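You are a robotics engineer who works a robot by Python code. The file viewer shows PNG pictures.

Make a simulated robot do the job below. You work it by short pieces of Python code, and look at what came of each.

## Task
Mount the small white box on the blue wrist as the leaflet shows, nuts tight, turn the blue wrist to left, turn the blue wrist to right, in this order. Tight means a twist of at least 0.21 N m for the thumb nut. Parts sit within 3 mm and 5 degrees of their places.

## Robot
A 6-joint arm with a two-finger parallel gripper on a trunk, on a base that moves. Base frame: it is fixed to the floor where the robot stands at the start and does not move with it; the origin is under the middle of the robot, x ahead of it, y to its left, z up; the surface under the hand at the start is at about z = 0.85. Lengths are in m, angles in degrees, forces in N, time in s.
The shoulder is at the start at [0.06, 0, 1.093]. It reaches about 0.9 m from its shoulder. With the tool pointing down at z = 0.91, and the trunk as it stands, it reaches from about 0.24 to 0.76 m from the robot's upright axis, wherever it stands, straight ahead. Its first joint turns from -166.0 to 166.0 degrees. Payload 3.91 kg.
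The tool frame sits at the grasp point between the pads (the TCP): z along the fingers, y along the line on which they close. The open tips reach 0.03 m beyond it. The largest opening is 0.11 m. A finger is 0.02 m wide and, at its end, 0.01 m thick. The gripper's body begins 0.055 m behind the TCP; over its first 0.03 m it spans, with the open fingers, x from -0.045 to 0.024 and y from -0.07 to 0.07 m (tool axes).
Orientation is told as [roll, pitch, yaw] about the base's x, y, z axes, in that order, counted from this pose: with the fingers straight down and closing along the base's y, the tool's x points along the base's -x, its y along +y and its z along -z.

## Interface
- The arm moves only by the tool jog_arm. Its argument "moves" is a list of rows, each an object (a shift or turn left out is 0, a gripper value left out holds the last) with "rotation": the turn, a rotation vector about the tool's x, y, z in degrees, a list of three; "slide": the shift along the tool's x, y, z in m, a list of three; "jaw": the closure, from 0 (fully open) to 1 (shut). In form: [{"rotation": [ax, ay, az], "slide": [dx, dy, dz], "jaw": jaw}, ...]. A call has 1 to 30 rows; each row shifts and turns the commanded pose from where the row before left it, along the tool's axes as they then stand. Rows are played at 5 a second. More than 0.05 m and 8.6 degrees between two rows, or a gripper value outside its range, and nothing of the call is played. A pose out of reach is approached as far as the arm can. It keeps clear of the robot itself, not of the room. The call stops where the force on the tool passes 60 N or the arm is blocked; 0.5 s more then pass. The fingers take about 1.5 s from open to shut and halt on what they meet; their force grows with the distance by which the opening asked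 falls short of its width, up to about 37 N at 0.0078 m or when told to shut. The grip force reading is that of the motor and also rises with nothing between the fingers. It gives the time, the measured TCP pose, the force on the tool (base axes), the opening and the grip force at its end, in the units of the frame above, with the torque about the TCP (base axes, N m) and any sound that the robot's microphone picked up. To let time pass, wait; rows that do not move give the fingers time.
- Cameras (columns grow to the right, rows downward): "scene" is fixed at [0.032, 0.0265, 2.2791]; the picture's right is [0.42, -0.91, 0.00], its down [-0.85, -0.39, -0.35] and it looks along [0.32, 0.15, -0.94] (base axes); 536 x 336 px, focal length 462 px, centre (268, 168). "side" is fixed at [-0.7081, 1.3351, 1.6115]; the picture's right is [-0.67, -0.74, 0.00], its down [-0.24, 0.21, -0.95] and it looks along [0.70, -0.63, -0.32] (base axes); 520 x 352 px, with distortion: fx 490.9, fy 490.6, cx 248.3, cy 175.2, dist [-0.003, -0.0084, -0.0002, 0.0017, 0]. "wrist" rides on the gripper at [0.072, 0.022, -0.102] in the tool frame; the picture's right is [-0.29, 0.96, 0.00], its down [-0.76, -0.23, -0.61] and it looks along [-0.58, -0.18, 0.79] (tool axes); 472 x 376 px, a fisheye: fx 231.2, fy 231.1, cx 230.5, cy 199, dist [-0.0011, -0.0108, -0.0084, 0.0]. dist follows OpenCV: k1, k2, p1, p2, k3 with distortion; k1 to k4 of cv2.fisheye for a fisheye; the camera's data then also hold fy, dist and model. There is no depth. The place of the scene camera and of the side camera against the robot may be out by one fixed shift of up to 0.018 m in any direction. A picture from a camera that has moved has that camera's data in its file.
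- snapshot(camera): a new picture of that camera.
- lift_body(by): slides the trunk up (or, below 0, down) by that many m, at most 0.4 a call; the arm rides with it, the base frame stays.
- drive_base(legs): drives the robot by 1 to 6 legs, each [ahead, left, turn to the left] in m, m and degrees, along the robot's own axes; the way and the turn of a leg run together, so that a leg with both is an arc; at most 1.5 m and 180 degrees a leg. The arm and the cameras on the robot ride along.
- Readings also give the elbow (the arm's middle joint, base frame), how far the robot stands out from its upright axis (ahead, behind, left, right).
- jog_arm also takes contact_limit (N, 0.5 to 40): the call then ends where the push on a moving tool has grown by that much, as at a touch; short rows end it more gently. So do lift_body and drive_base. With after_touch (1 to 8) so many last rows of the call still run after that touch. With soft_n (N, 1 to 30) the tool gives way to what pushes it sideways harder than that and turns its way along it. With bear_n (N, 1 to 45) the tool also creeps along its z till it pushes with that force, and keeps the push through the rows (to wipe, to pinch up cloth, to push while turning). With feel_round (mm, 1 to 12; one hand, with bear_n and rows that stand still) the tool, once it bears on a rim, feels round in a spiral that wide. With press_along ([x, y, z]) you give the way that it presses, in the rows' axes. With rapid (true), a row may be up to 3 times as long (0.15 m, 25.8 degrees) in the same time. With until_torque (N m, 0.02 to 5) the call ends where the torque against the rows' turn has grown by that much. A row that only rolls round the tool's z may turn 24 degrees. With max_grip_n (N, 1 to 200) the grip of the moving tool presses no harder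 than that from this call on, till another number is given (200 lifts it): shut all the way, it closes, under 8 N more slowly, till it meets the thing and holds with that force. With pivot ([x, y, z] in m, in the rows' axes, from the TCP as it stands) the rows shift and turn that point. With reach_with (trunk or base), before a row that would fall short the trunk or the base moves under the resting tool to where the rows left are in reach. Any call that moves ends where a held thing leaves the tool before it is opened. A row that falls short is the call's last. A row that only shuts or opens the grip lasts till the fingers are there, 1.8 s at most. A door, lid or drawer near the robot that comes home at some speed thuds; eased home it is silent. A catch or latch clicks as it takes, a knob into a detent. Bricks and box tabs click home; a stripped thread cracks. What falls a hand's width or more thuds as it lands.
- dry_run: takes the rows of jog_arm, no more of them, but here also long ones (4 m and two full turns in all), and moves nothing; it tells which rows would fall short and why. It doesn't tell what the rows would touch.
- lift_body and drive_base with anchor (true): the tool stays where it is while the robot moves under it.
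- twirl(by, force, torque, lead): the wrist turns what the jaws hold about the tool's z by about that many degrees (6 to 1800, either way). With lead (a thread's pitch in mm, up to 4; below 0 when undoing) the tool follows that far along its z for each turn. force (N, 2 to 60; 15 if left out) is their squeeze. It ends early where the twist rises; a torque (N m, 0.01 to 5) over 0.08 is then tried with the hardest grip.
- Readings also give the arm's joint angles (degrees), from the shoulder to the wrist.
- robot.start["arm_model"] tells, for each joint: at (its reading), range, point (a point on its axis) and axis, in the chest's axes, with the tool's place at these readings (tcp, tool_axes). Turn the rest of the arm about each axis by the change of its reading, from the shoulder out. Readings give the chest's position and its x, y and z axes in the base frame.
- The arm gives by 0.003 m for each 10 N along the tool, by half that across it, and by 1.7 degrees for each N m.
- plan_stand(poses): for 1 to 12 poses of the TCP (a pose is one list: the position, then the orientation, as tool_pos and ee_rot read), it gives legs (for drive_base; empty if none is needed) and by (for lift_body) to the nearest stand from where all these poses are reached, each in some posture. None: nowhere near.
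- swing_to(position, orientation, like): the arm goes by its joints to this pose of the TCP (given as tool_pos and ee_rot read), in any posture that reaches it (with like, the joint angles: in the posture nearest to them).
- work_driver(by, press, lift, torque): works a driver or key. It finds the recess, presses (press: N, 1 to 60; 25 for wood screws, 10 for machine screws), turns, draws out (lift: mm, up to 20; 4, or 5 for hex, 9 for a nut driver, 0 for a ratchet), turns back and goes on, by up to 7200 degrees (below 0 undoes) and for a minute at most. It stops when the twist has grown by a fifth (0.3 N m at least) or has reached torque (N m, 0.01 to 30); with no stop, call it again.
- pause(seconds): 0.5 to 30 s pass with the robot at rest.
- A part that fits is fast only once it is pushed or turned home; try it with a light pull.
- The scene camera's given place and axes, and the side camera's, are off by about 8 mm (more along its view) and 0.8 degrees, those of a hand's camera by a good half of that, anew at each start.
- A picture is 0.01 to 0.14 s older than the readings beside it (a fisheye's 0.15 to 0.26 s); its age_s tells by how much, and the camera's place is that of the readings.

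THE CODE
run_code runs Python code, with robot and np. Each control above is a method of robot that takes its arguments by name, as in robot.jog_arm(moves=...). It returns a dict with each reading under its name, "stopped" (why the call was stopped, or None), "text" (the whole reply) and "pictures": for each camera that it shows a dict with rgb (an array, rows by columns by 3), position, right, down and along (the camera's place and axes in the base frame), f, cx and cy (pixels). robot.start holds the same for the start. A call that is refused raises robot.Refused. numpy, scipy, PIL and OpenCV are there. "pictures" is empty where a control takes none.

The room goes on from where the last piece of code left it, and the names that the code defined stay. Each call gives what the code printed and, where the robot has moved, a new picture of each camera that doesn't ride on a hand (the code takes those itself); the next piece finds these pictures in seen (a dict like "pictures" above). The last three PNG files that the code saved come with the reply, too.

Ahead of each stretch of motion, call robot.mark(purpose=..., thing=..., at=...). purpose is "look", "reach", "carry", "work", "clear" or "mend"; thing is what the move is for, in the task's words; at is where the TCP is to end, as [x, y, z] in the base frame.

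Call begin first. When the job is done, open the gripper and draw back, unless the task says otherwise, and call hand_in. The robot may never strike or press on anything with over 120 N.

Request:
begin()

```text
The code runs in /workdir/runs/start0.
t: 0.0
tool_pos: [0.3454, -0.0862, 1.2185]
ee_rot: [0.0, -0.1, -0.1]
contact_force: [0.3, -0.1, 0.6]
ft_torque: [0.0, -0.03, -0.01]
width: 0.11
grip_force: 0.0
joint angles: [16.9, -1.2, 0.0, 91.6, 0.0, 89.7, -16.9]
elbow: [0.0235, 0.0096, 1.4582]
trunk travel left (down, up): [-0.533, 0.057]
robot x, y, heading: [0.0005, -0.0029, 0.0]
stands out: [0.393, 0.296, 0.296, 0.296]
chest position: [0.0007, 0.0004, 1.0932]
chest axes: [[1.0, 0.0, -0.0001], [0.0, 1.0, -0.0003], [0.0001, 0.0003, 1.0]]
at 0 s; pictures: scene, side
```

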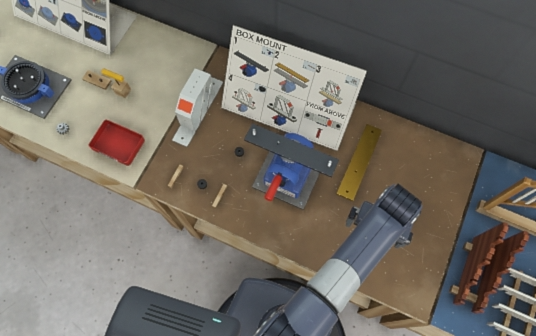

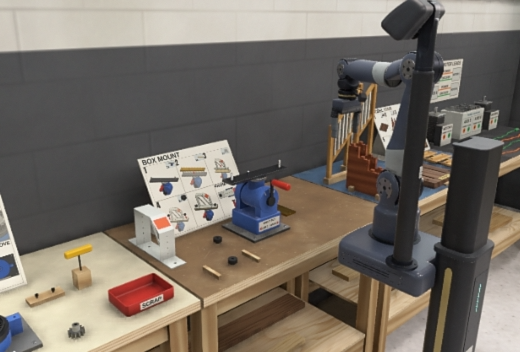

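```python
from PIL import Image
import cv2
print(robot.start.keys())
print(robot.start['arm_model'])
for c in ['scene','side','wrist']:
    r=robot.snapshot(camera=c)
    p=r['pictures'][c]
    print(c,{k:v for k,v in p.items() if k!='rgb'})
    globals()['p_'+c]=p
def save(rgb,name,box=None,s=3):
    im=Image.fromarray(np.asarray(rgb).astype(np.uint8))
    if box: im=im.crop(box)
    im=im.resize((int(im.width*s),int(im.height*s)),Image.BICUBIC)
    im.save(name)
save(p_scene['rgb'],'a.png',(150,10,400,220),5)
save(p_side['rgb'],'b.png',(110,125,320,295),6)
save(p_wrist['rgb'],'c.png',None,2.5)
```

```text
dict_keys(['stopped', 'text', 't', 'tool_pos', 'ee_rot', 'contact_force', 'ft_torque', 'width', 'grip_force', 'joint angles', 'elbow', 'trunk travel left (down, up)', 'robot x, y, heading', 'stands out', 'chest position', 'chest axes', 'pictures', 'arm_model'])
{'at': [16.87, -1.22, 0.0, 91.55, 0.0, 89.67, -16.88], 'range': [[-164.0, 164.0], [-84.0, 118.0], [0.0, 0.0], [2.0, 152.0], [-164.0, 164.0], [-115.0, 115.0], [-172.0, 172.0]], 'point': [[0.0599, -0.0003, -0.1655], [0.0599, -0.0004, 0.0002], [0.0577, 0.0003, 0.1093], [0.0237, 0.0105, 0.3634], [0.1265, -0.0207, 0.3328], [0.3451, -0.087, 0.3315], [0.3451, -0.087, 0.2615]], 'axis': [[0.0001, 0.0003, -1.0], [0.2902, 0.957, 0.0004], [0.0, 0.0, 0.0], [0.2902, 0.957, 0.0004], [0.9569, -0.2902, -0.0058], [0.2902, 0.957, 0.0003], [0.0001, 0.0002, -1.0]], 'slides': [False, False, False, False, False, False, False], 'tcp': [0.3451, -0.0869, 0.1265], 'tool_axes': [[-1.0, 0.0, -0.0001], [0.0, 1.0, 0.0002], [0.0001, 0.0002, -1.0]]}
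scene {'position': array([0.032 , 0.0265, 2.2791]), 'right': array([ 0.421, -0.907,  0.   ]), 'down': array([-0.8484, -0.3938, -0.3536]), 'along': array([ 0.3207,  0.1489, -0.9354]), 'f': 461.6, 'cx': 268.0, 'cy': 168.0, 'age_s': 0.101}
side {'position': array([-0.7081,  1.3351,  1.6115]), 'right': array([-0.6696, -0.7428,  0.    ]), 'down': array([-0.2367,  0.2134, -0.9479]), 'along': array([ 0.704 , -0.6346, -0.3187]), 'f': 490.9, 'cx': 248.3, 'cy': 175.2, 'fy': 490.6, 'dist': array([-0.003 , -0.0084, -0.0002,  0.0017,  0.    ]), 'model': 'radial', 'age_s': 0.099}
wrist {'position': array([ 0.2731, -0.0645,  1.3215]), 'right': array([ 2.905e-01,  9.569e-01, -6.000e-04]), 'down': array([ 0.76  , -0.2303,  0.6076]), 'along': array([ 0.5813, -0.177 , -0.7942]), 'f': 231.2, 'cx': 230.5, 'cy': 199.0, 'fy': 231.1, 'dist': array([-0.0011, -0.0108, -0.0084,  0.    ]), 'model': 'fisheye', 'age_s': 0.185}
at 0 s; pictures: a.png, b.png, c.png
```

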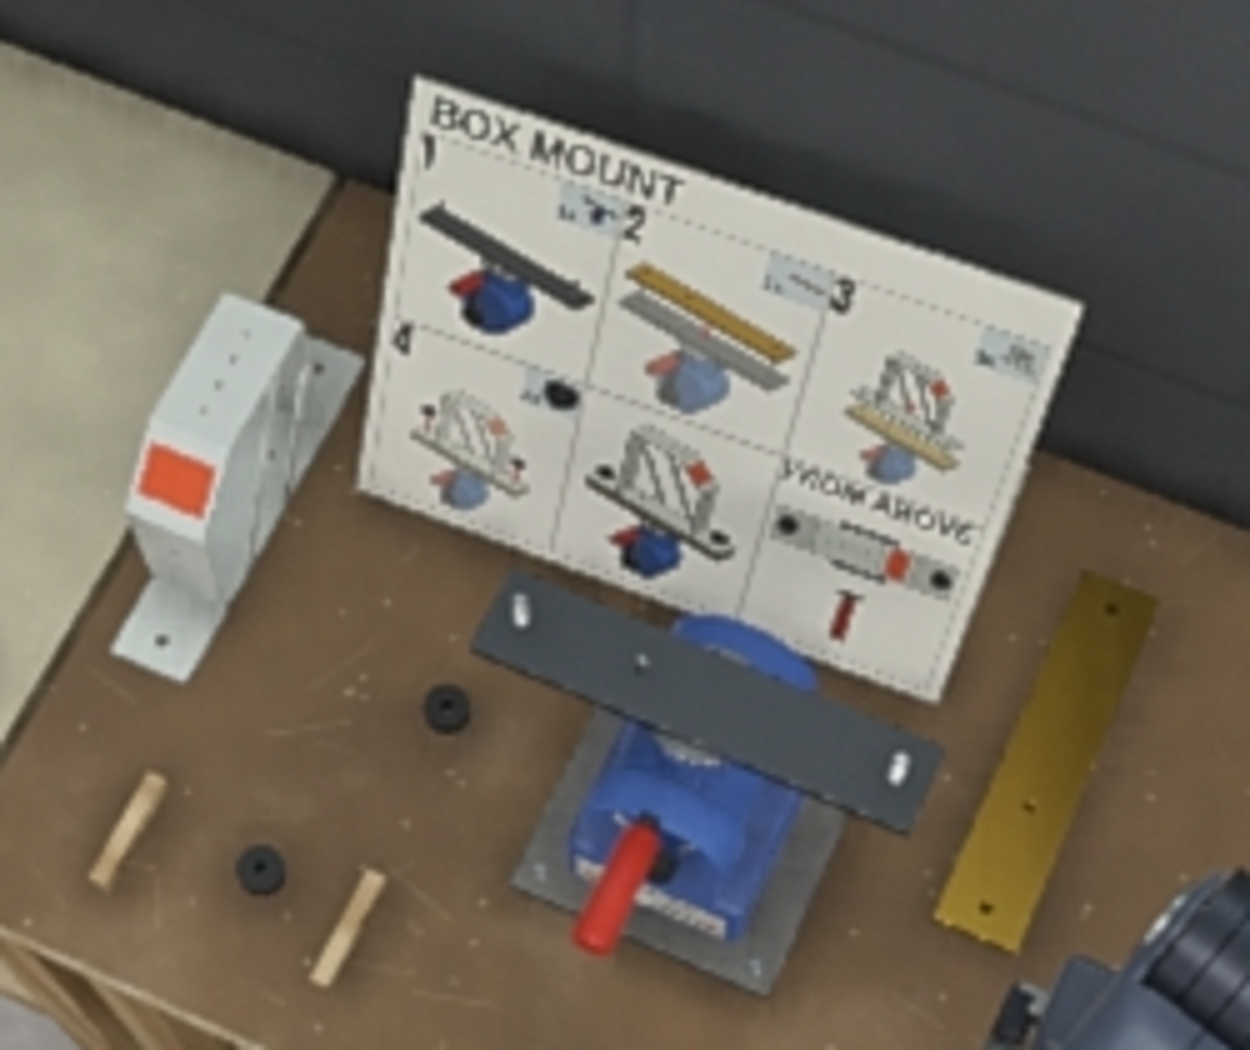

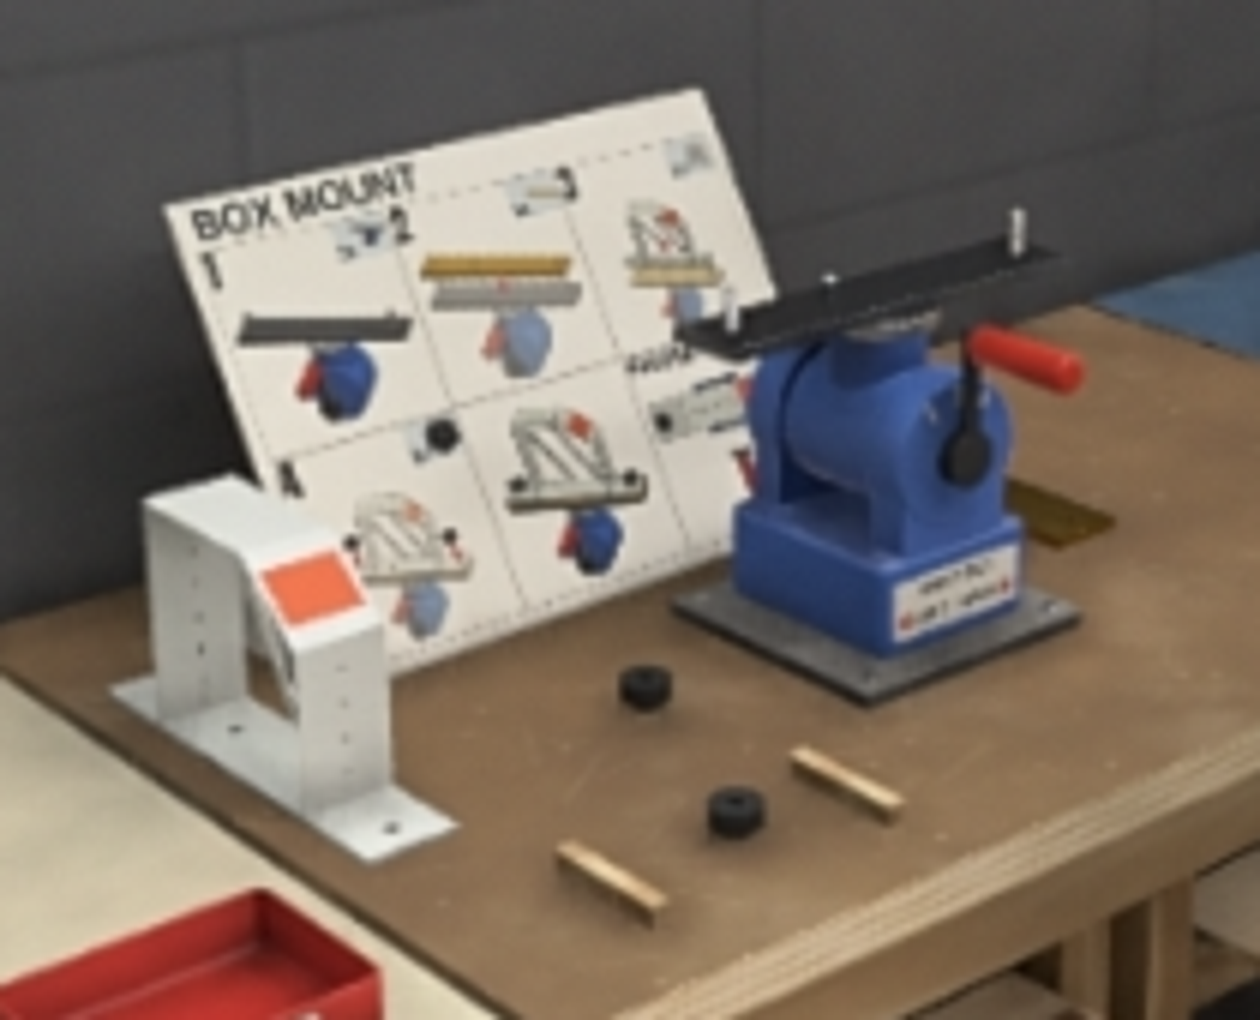

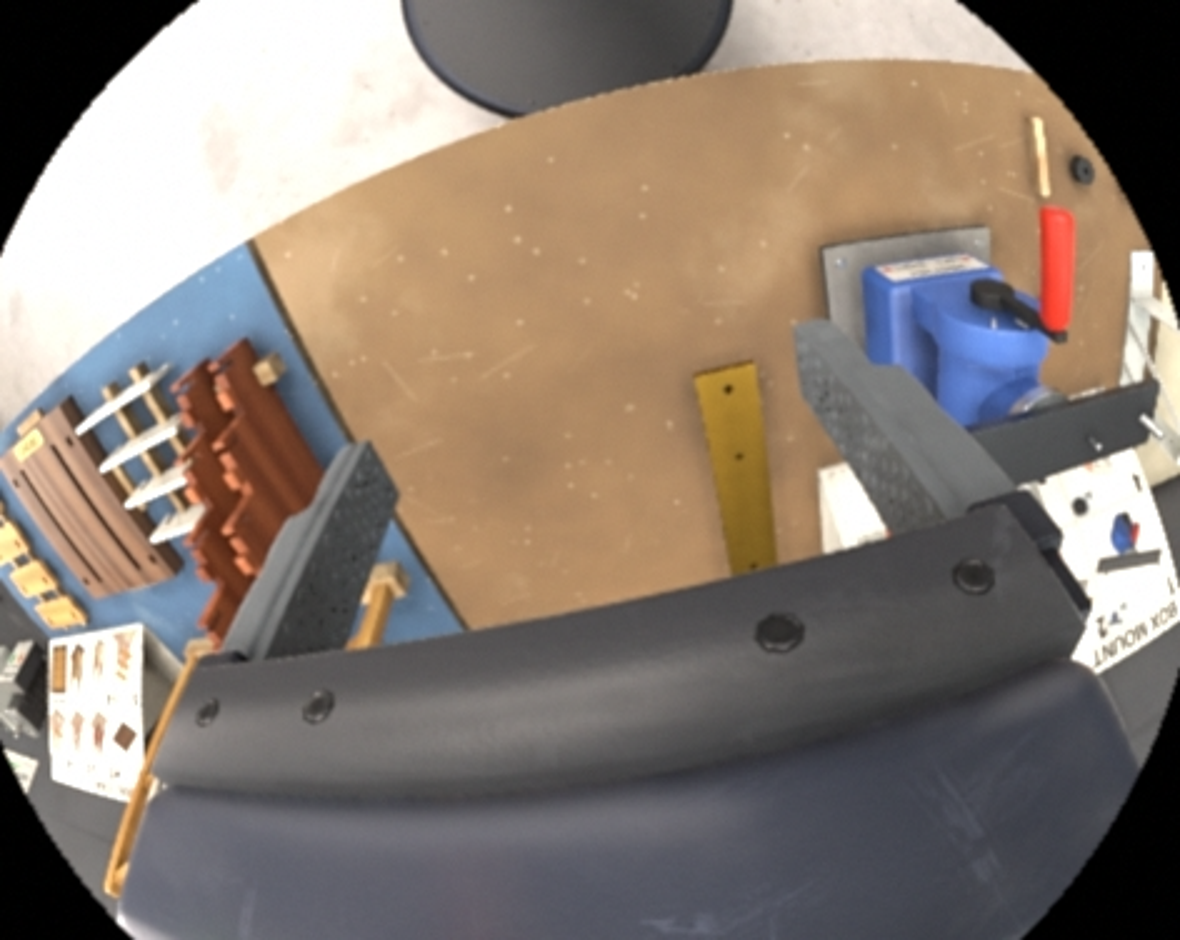

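```python
def avg(c,n=8):
    ims=[]
    for i in range(n):
        p=robot.snapshot(camera=c)['pictures'][c]
        ims.append(p['rgb'].astype(float))
    p=dict(p); p['rgb']=np.mean(ims,0)
    return p
S0=avg('scene',12); D0=avg('side',12); W0=avg('wrist',12)
def save(rgb,name,box=None,s=3,grid=0,gamma=1.0):
    a=np.clip(np.asarray(rgb,float),0,255)
    a=255*(a/255)**gamma
    if box is None: box=(0,0,a.shape[1],a.shape[0])
    x0,y0,x1,y1=box
    a=a[y0:y1,x0:x1].astype(np.float32)
    a=cv2.resize(a,None,fx=s,fy=s,interpolation=cv2.INTER_CUBIC)
    a=np.clip(a,0,255).astype(np.uint8).copy()
    if grid:
        for x in range((x0//grid+1)*grid,x1,grid):
            X=int((x-x0+0.5)*s); cv2.line(a,(X,0),(X,8),(255,255,0),1); cv2.putText(a,str(x),(X-12,20),0,0.4,(255,255,0),1)
        for y in range((y0//grid+1)*grid,y1,grid):
            Y=int((y-y0+0.5)*s); cv2.line(a,(0,Y),(8,Y),(255,255,0),1); cv2.putText(a,str(y),(10,Y+4),0,0.4,(255,255,0),1)
    Image.fromarray(a).save(name)
save(S0['rgb'],'a.png',(215,20,375,160),8,10)
save(D0['rgb'],'b.png',(130,135,250,245),10,10)
save(D0['rgb'],'c.png',(210,150,305,250),12,10)
```

```text
at 0 s; pictures: a.png, b.png, c.png
```

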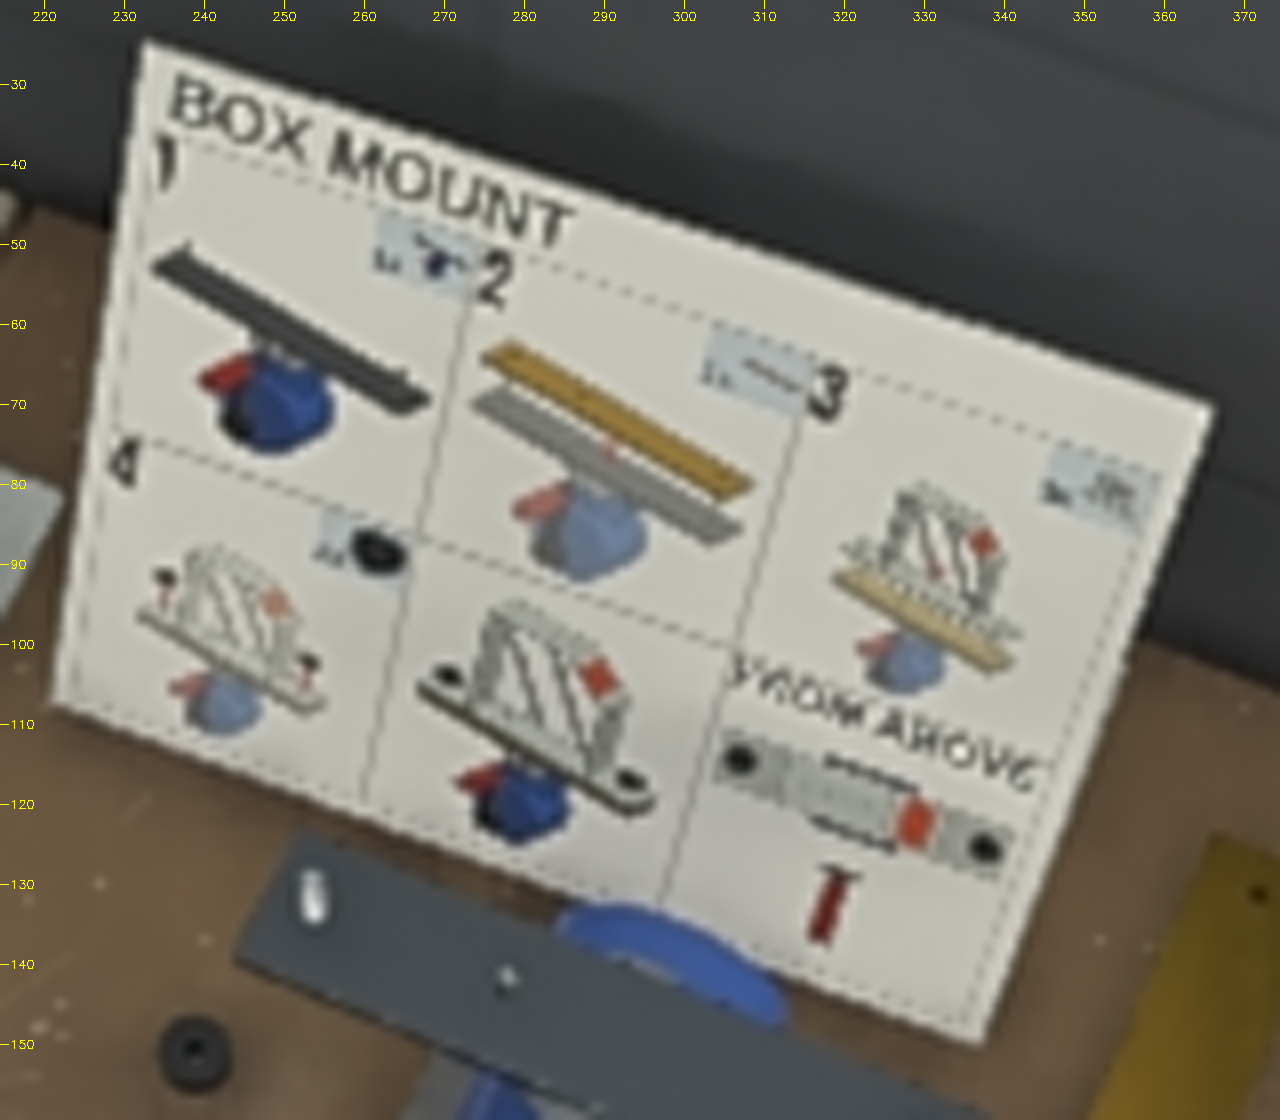

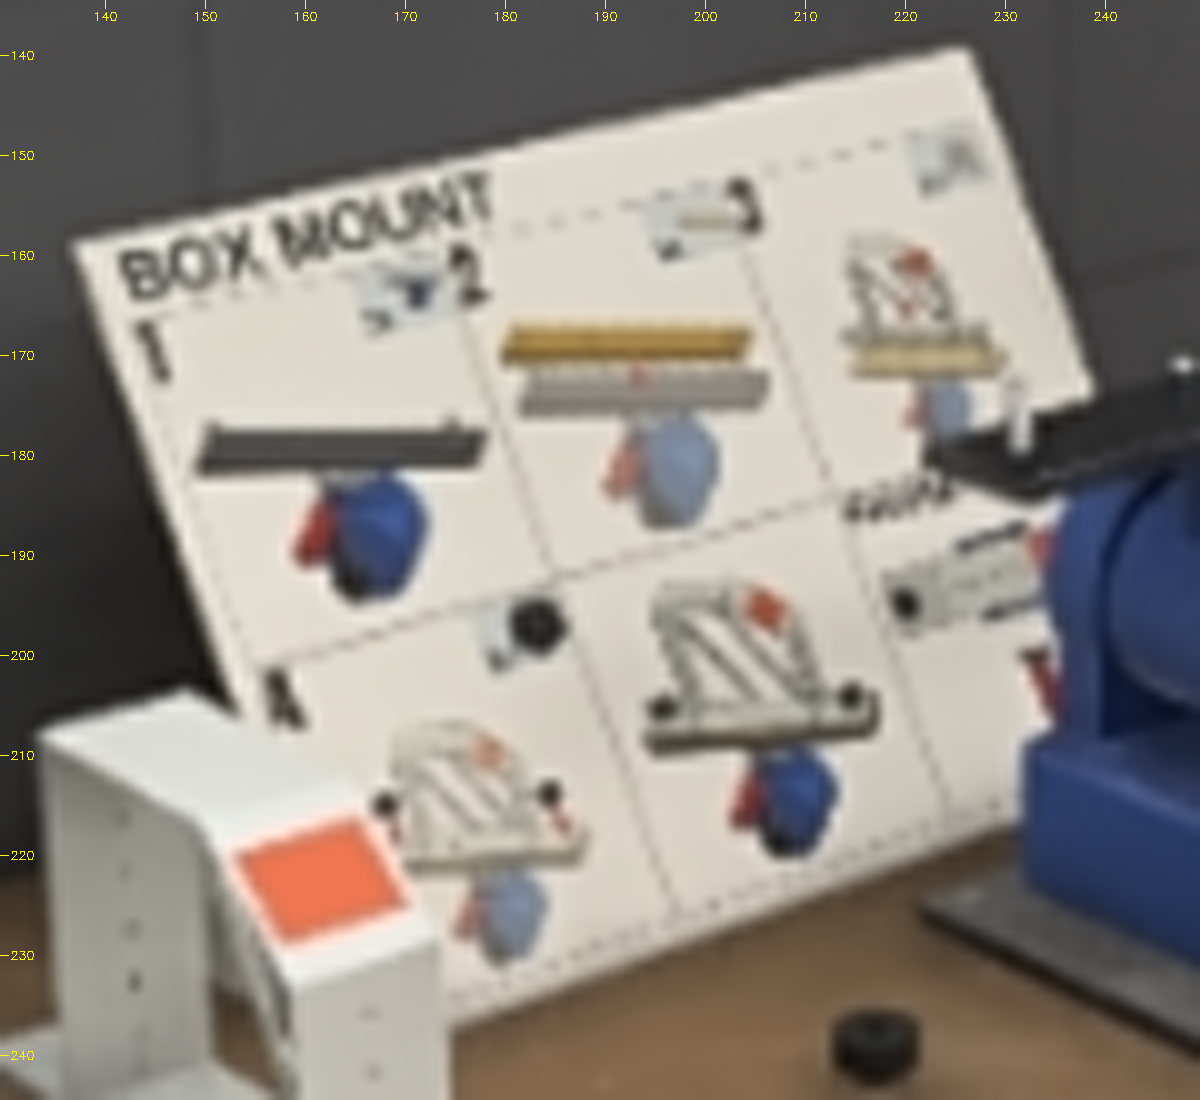

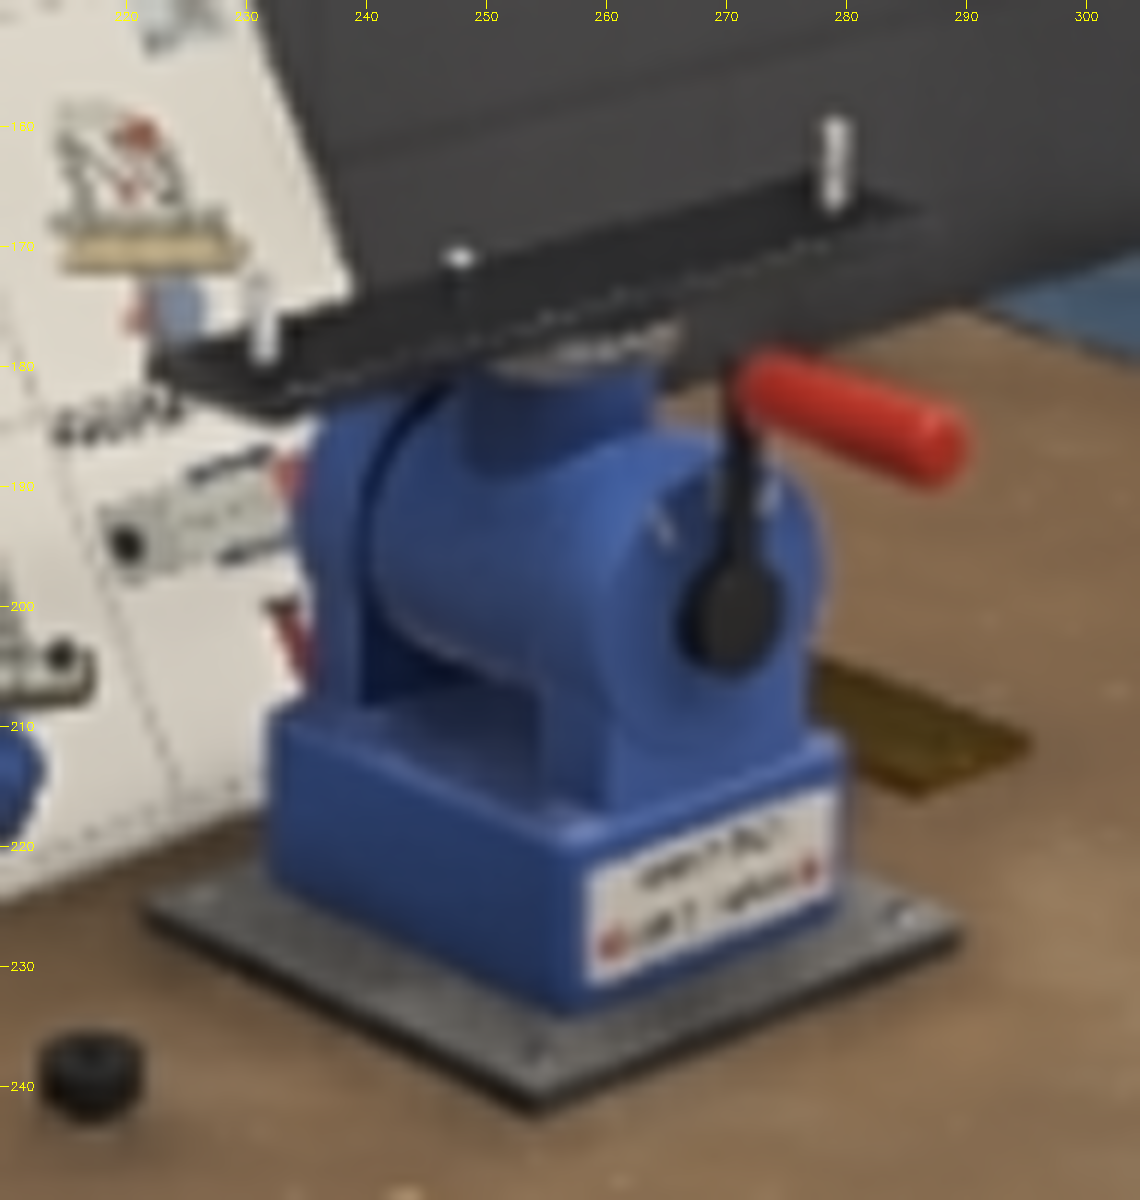

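```python
save(S0['rgb'],'a.png',(235,115,395,215),8,10,0.8)
save(S0['rgb'],'b.png',(160,60,260,215),8,10)
save(D0['rgb'],'c.png',(120,195,270,290),8,10)
```

```text
at 0 s; pictures: a.png, b.png, c.png
```

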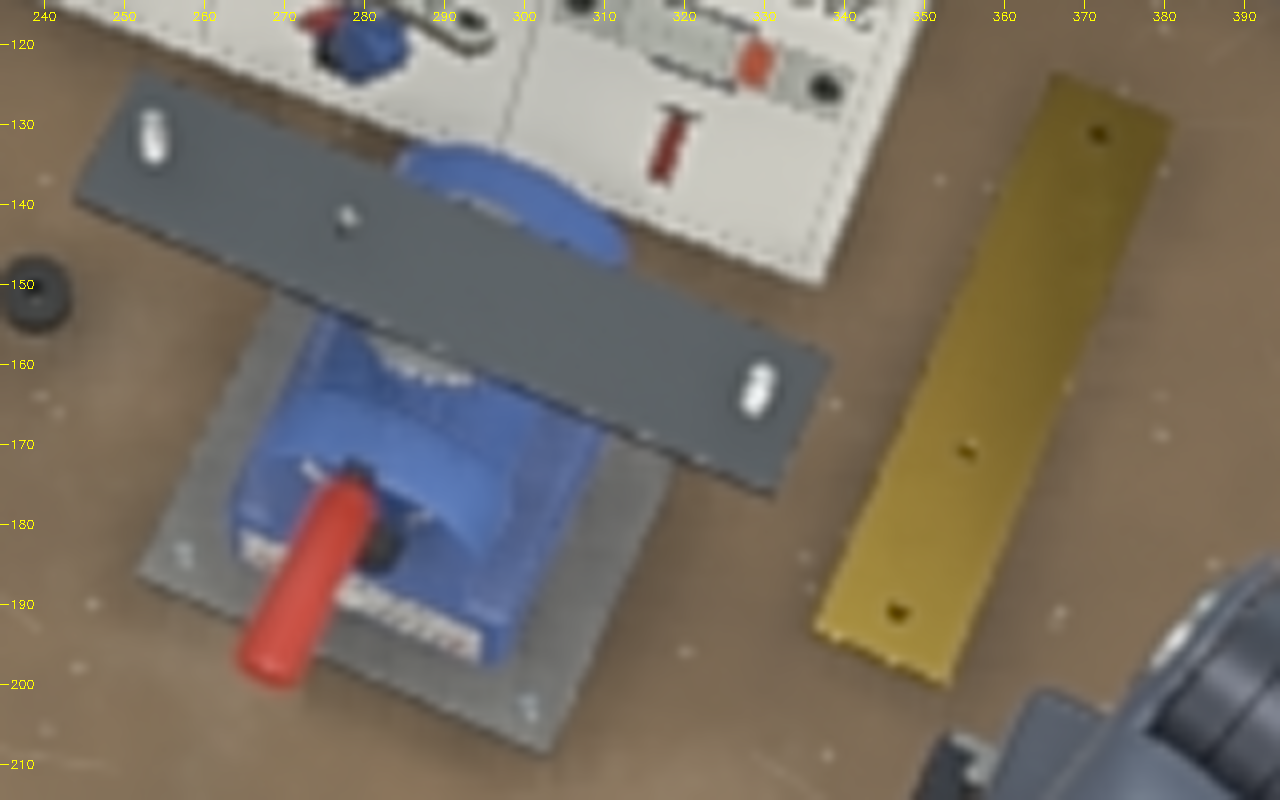

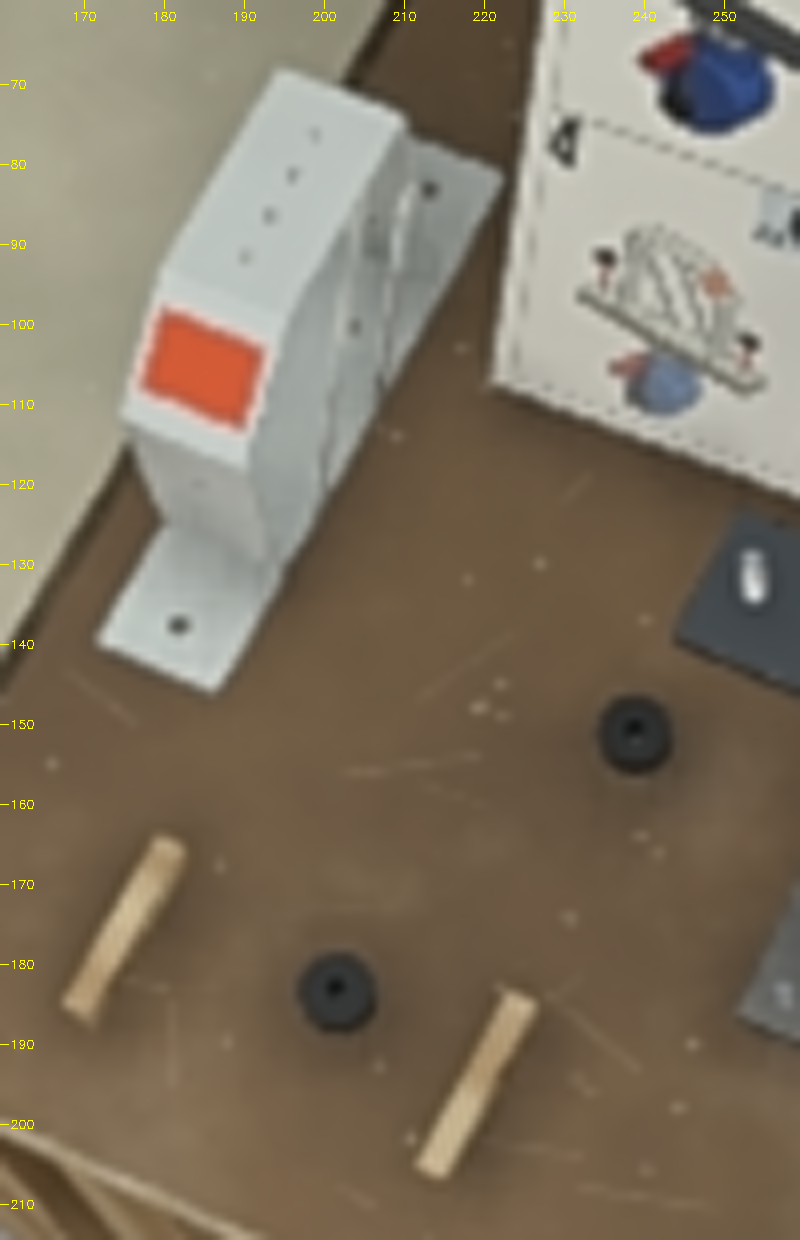

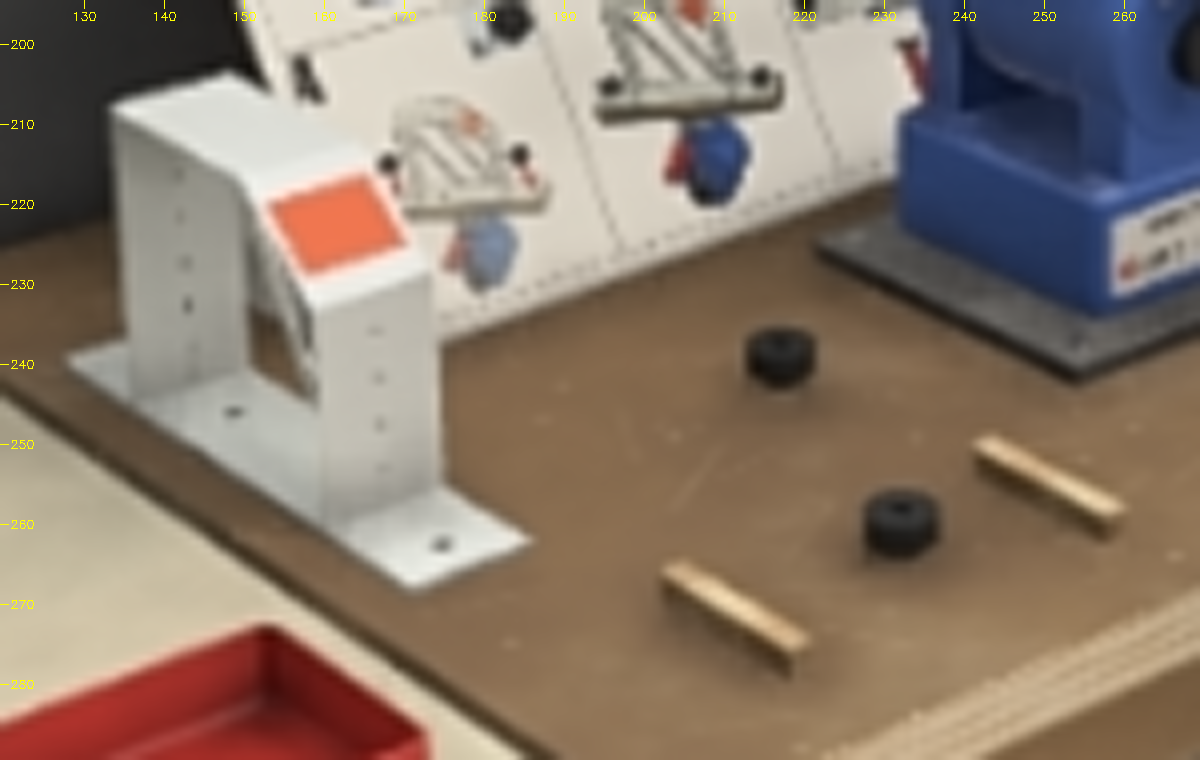

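```python
from scipy.spatial.transform import Rotation as Rot
from scipy.optimize import least_squares
np.set_printoptions(precision=4,suppress=True)
def camR(p): return np.array([p['right'],p['down'],p['along']]).T
def camK(p): return np.array([[p['f'],0,p['cx']],[0,p.get('fy',p['f']),p['cy']],[0,0,1.]])
def rayc(p,uv):
    uv=np.array(uv,float)
    m=p.get('model')
    x=(uv[0]-p['cx'])/p['f']; y=(uv[1]-p['cy'])/p.get('fy',p['f'])
    if m=='fisheye':
        td=np.hypot(x,y); k=p['dist']; t=td
        for i in range(30):
            t=td/(1+k[0]*t**2+k[1]*t**4+k[2]*t**6+k[3]*t**8)
        d=np.array([np.sin(t)*x/max(td,1e-9),np.sin(t)*y/max(td,1e-9),np.cos(t)])
    elif m=='radial':
        q=cv2.undistortPoints(uv.reshape(1,1,2),camK(p),np.array(p['dist']))[0,0]; d=np.array([q[0],q[1],1])
    else: d=np.array([x,y,1])
    return d/np.linalg.norm(d)
def ray(p,uv):
    d=camR(p)@rayc(p,uv); return np.array(p['position']),d/np.linalg.norm(d)
def projc(p,c):
    c=np.atleast_2d(c); m=p.get('model')
    if m=='fisheye':
        r=np.hypot(c[:,0],c[:,1]); t=np.arctan2(r,c[:,2]); k=p['dist']
        td=t*(1+k[0]*t**2+k[1]*t**4+k[2]*t**6+k[3]*t**8)
        x=td*c[:,0]/np.maximum(r,1e-12); y=td*c[:,1]/np.maximum(r,1e-12)
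    else:
        x=c[:,0]/c[:,2]; y=c[:,1]/c[:,2]
        if m=='radial':
            k=p['dist']; r2=x*x+y*y; f=1+k[0]*r2+k[1]*r2**2+k[4]*r2**3
            x,y=x*f+2*k[2]*x*y+k[3]*(r2+2*x*x), y*f+k[2]*(r2+2*y*y)+2*k[3]*x*y
    return np.stack([x*p['f']+p['cx'],y*p.get('fy',p['f'])+p['cy']],1)
def proj(p,X):
    X=np.array(X,float)
    o=projc(p,(np.atleast_2d(X)-p['position'])@camR(p))
    return o[0] if X.ndim==1 else o
def onz(p,uv,z):
    o,d=ray(p,uv); return o+d*(z-o[2])/d[2]
def tri(obs):
    A=np.zeros((3,3));b=np.zeros(3)
    for p,uv in obs:
        o,d=ray(p,uv); M=np.eye(3)-np.outer(d,d); A+=M; b+=M@o
    X=np.linalg.solve(A,b)
    return X,[np.round(proj(p,X)-uv,1) for p,uv in obs]
def px(X,Y,box,s): return (X/s+box[0]-0.5,Y/s+box[1]-0.5)
A=lambda X,Y:px(X,Y,(235,115),8); B=lambda X,Y:px(X,Y,(160,60),8); C=lambda X,Y:px(X,Y,(120,195),8); E=lambda X,Y:px(X,Y,(210,150),12)
F0={'studLbase':(A(155,157),E(265,358)),'studLtop':(A(152,118),E(260,280)),'studRbase':(A(752,408),E(834,208)),'studRtop':(A(762,370),E(836,122)),
'pintop':(A(347,215),E(458,257)),'plFL':(A(75,197),E(280,408)),'plBL':(A(143,70),E(145,362)),'plFR':(A(775,492),E(935,212)),
'baseFL':(A(135,570),E(540,1095)),'baseFR':(A(550,755),E(965,930)),'hend':(A(268,662),E(940,452)),
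'nutA':(B(635,728),C(780,340)),'nutB':(B(336,987),C(902,507)),'boxhN':(B(179,625),C(442,544)),'boxhM':(B(355,327),C(234,412)),
'boxNL':(B(95,640),C(415,590)),'boxNR':(B(218,693),C(535,541)),'topFL':(B(280,67),C(110,106)),'topFR':(B(405,117),C(228,72)),
'shL':(B(122,412),C(318,310)),'shR':(B(246,466),C(432,270)),'topNL':(B(163,268),C(245,178)),
'brNL':(A(812,628),E(918,795)),'brNR':(A(948,686),E(1035,742))}
for k,(a,b) in F0.items(): print(k,*tri([(S0,a),(D0,b)]))
for k,a in {'h1':A(897,612),'h2':A(967,452),'h3':A(1098,133),'c1':A(812,628),'c2':A(948,686),'c3':A(1174,122),'c4':A(1055,70)}.items(): print(k,onz(S0,a,0.853))
save(W0['rgb'],'a.png',(260,30,472,250),5,10)
```

```text
studLbase [0.528  0.3015 1.0559] [array([0.2, 0.7]), array([-0.6, -0.2])]
studLtop [0.5304 0.3027 1.08  ] [array([0.3, 1.2]), array([-0.9, -0.4])]
studRbase [0.5297 0.067  1.0514] [array([0.2, 1.1]), array([-0.8, -0.3])]
studRtop [0.5314 0.0673 1.08  ] [array([0.3, 1.6]), array([-1.1, -0.4])]
pintop [0.5299 0.2257 1.0699] [array([0.2, 1. ]), array([-0.7, -0.3])]
plFL [0.5012 0.3206 1.0529] [array([0.3, 1.3]), array([-1. , -0.4])]
plBL [0.5593 0.3214 1.0515] [array([0.2, 0.9]), array([-0.7, -0.3])]
plFR [0.5038 0.0478 1.0519] [array([0.2, 1. ]), array([-0.7, -0.2])]
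baseFL [0.441  0.2754 0.8442] [array([0.3, 1.3]), array([-1.2, -0.4])]
baseFR [0.4428 0.0913 0.8395] [array([0.2, 1. ]), array([-0.8, -0.2])]
hend [0.3735 0.1841 1.0407] [array([0.3, 1.5]), array([-1.2, -0.4])]
nutA [0.5344 0.3666 0.854 ] [array([0.2, 0.7]), array([-0.6, -0.2])]
nutB [0.3804 0.4266 0.8542] [array([0.1, 0.7]), array([-0.7, -0.2])]
boxhN [0.5006 0.5678 0.8402] [array([0.1, 0.6]), array([-0.5, -0.2])]
boxhM [0.6606 0.5673 0.8389] [array([0.1, 0.5]), array([-0.4, -0.2])]
boxNL [0.4787 0.5964 0.8396] [array([0.2, 0.8]), array([-0.8, -0.4])]
boxNR [0.4796 0.5376 0.8392] [array([0.2, 0.7]), array([-0.7, -0.3])]
topFL [0.6924 0.5977 0.9807] [array([0.2, 0.5]), array([-0.5, -0.2])]
topFR [0.6928 0.5404 0.9806] [array([0.2, 0.6]), array([-0.5, -0.2])]
shL [0.5406 0.5957 0.9396] [array([0.3, 1. ]), array([-1. , -0.5])]
shR [0.5415 0.5397 0.9388] [array([0.2, 0.7]), array([-0.6, -0.3])]
topNL [0.5894 0.5955 0.9805] [array([0.2, 0.8]), array([-0.7, -0.3])]
brNL [0.5381 0.0147 0.8334] [array([0.3, 1.4]), array([-1.1, -0.4])]
brNR [ 0.5385 -0.0441  0.8354] [array([0.2, 1.1]), array([-0.9, -0.3])]
h1 [ 0.5559 -0.0112  0.853 ]
h2 [ 0.6325 -0.012   0.853 ]
h3 [ 0.7915 -0.0104  0.853 ]
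c1 [0.5351 0.0175 0.853 ]
c2 [ 0.5355 -0.0413  0.853 ]
c3 [ 0.81  -0.038  0.853]
c4 [0.8117 0.0167 0.853 ]
at 0 s; pictures: a.png
```

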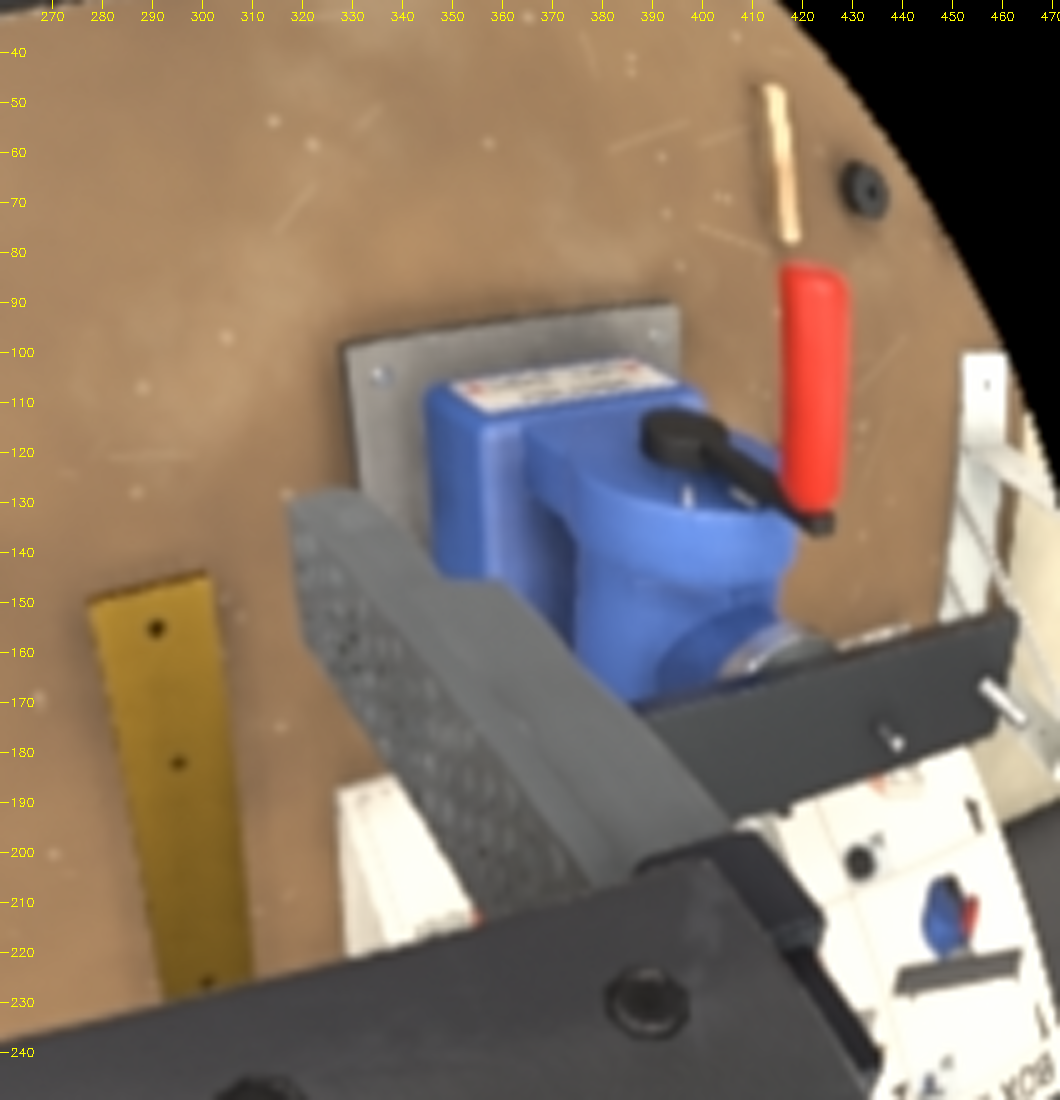

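```python
save(D0['rgb'],'a.png',(315,40,445,150),9,10,0.7)
save(S0['rgb'],'b.png',(300,170,440,300),8,10,0.7)
save(D0['rgb'],'c.png',None,2.5,20,0.8)
for uv in [(135,187),(430,322),(218,45),(485,150),(220.5,107.5),(337,150)]: print(uv,onz(S0,uv,0.838))
print(tri([(S0,(232.5,24.5)),(D0,(136.6,158.5))]),tri([(S0,(366,70)),(D0,(226.5,139))]))
print(robot.start['text'])
```

```text
(135, 187) [0.2815 0.6242 0.838 ]
(430, 322) [ 0.2857 -0.385   0.838 ]
(218, 45) [0.8906 0.6297 0.838 ]
(485, 150) [ 0.8947 -0.3834  0.838 ]
(220.5, 107.5) [0.6619 0.5028 0.838 ]
(337, 150) [0.6836 0.0713 0.838 ]
(array([0.8111, 0.5071, 1.1104]), [array([0.3, 0.9]), array([-0.7, -0.4])]) (array([0.8309, 0.0772, 1.1061]), [array([0.5, 2. ]), array([-1.3, -0.7])])
t: 0.0
tool_pos: [0.3454, -0.0862, 1.2185]
ee_rot: [0.0, -0.1, -0.1]
contact_force: [0.3, -0.1, 0.6]
ft_torque: [0.0, -0.03, -0.01]
width: 0.11
grip_force: 0.0
joint angles: [16.9, -1.2, 0.0, 91.6, 0.0, 89.7, -16.9]
elbow: [0.0235, 0.0096, 1.4582]
trunk travel left (down, up): [-0.533, 0.057]
robot x, y, heading: [0.0005, -0.0029, 0.0]
stands out: [0.393, 0.296, 0.296, 0.296]
chest position: [0.0007, 0.0004, 1.0932]
chest axes: [[1.0, 0.0, -0.0001], [0.0, 1.0, -0.0003], [0.0001, 0.0003, 1.0]]
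at 0 s; pictures: a.png, b.png, c.png
```

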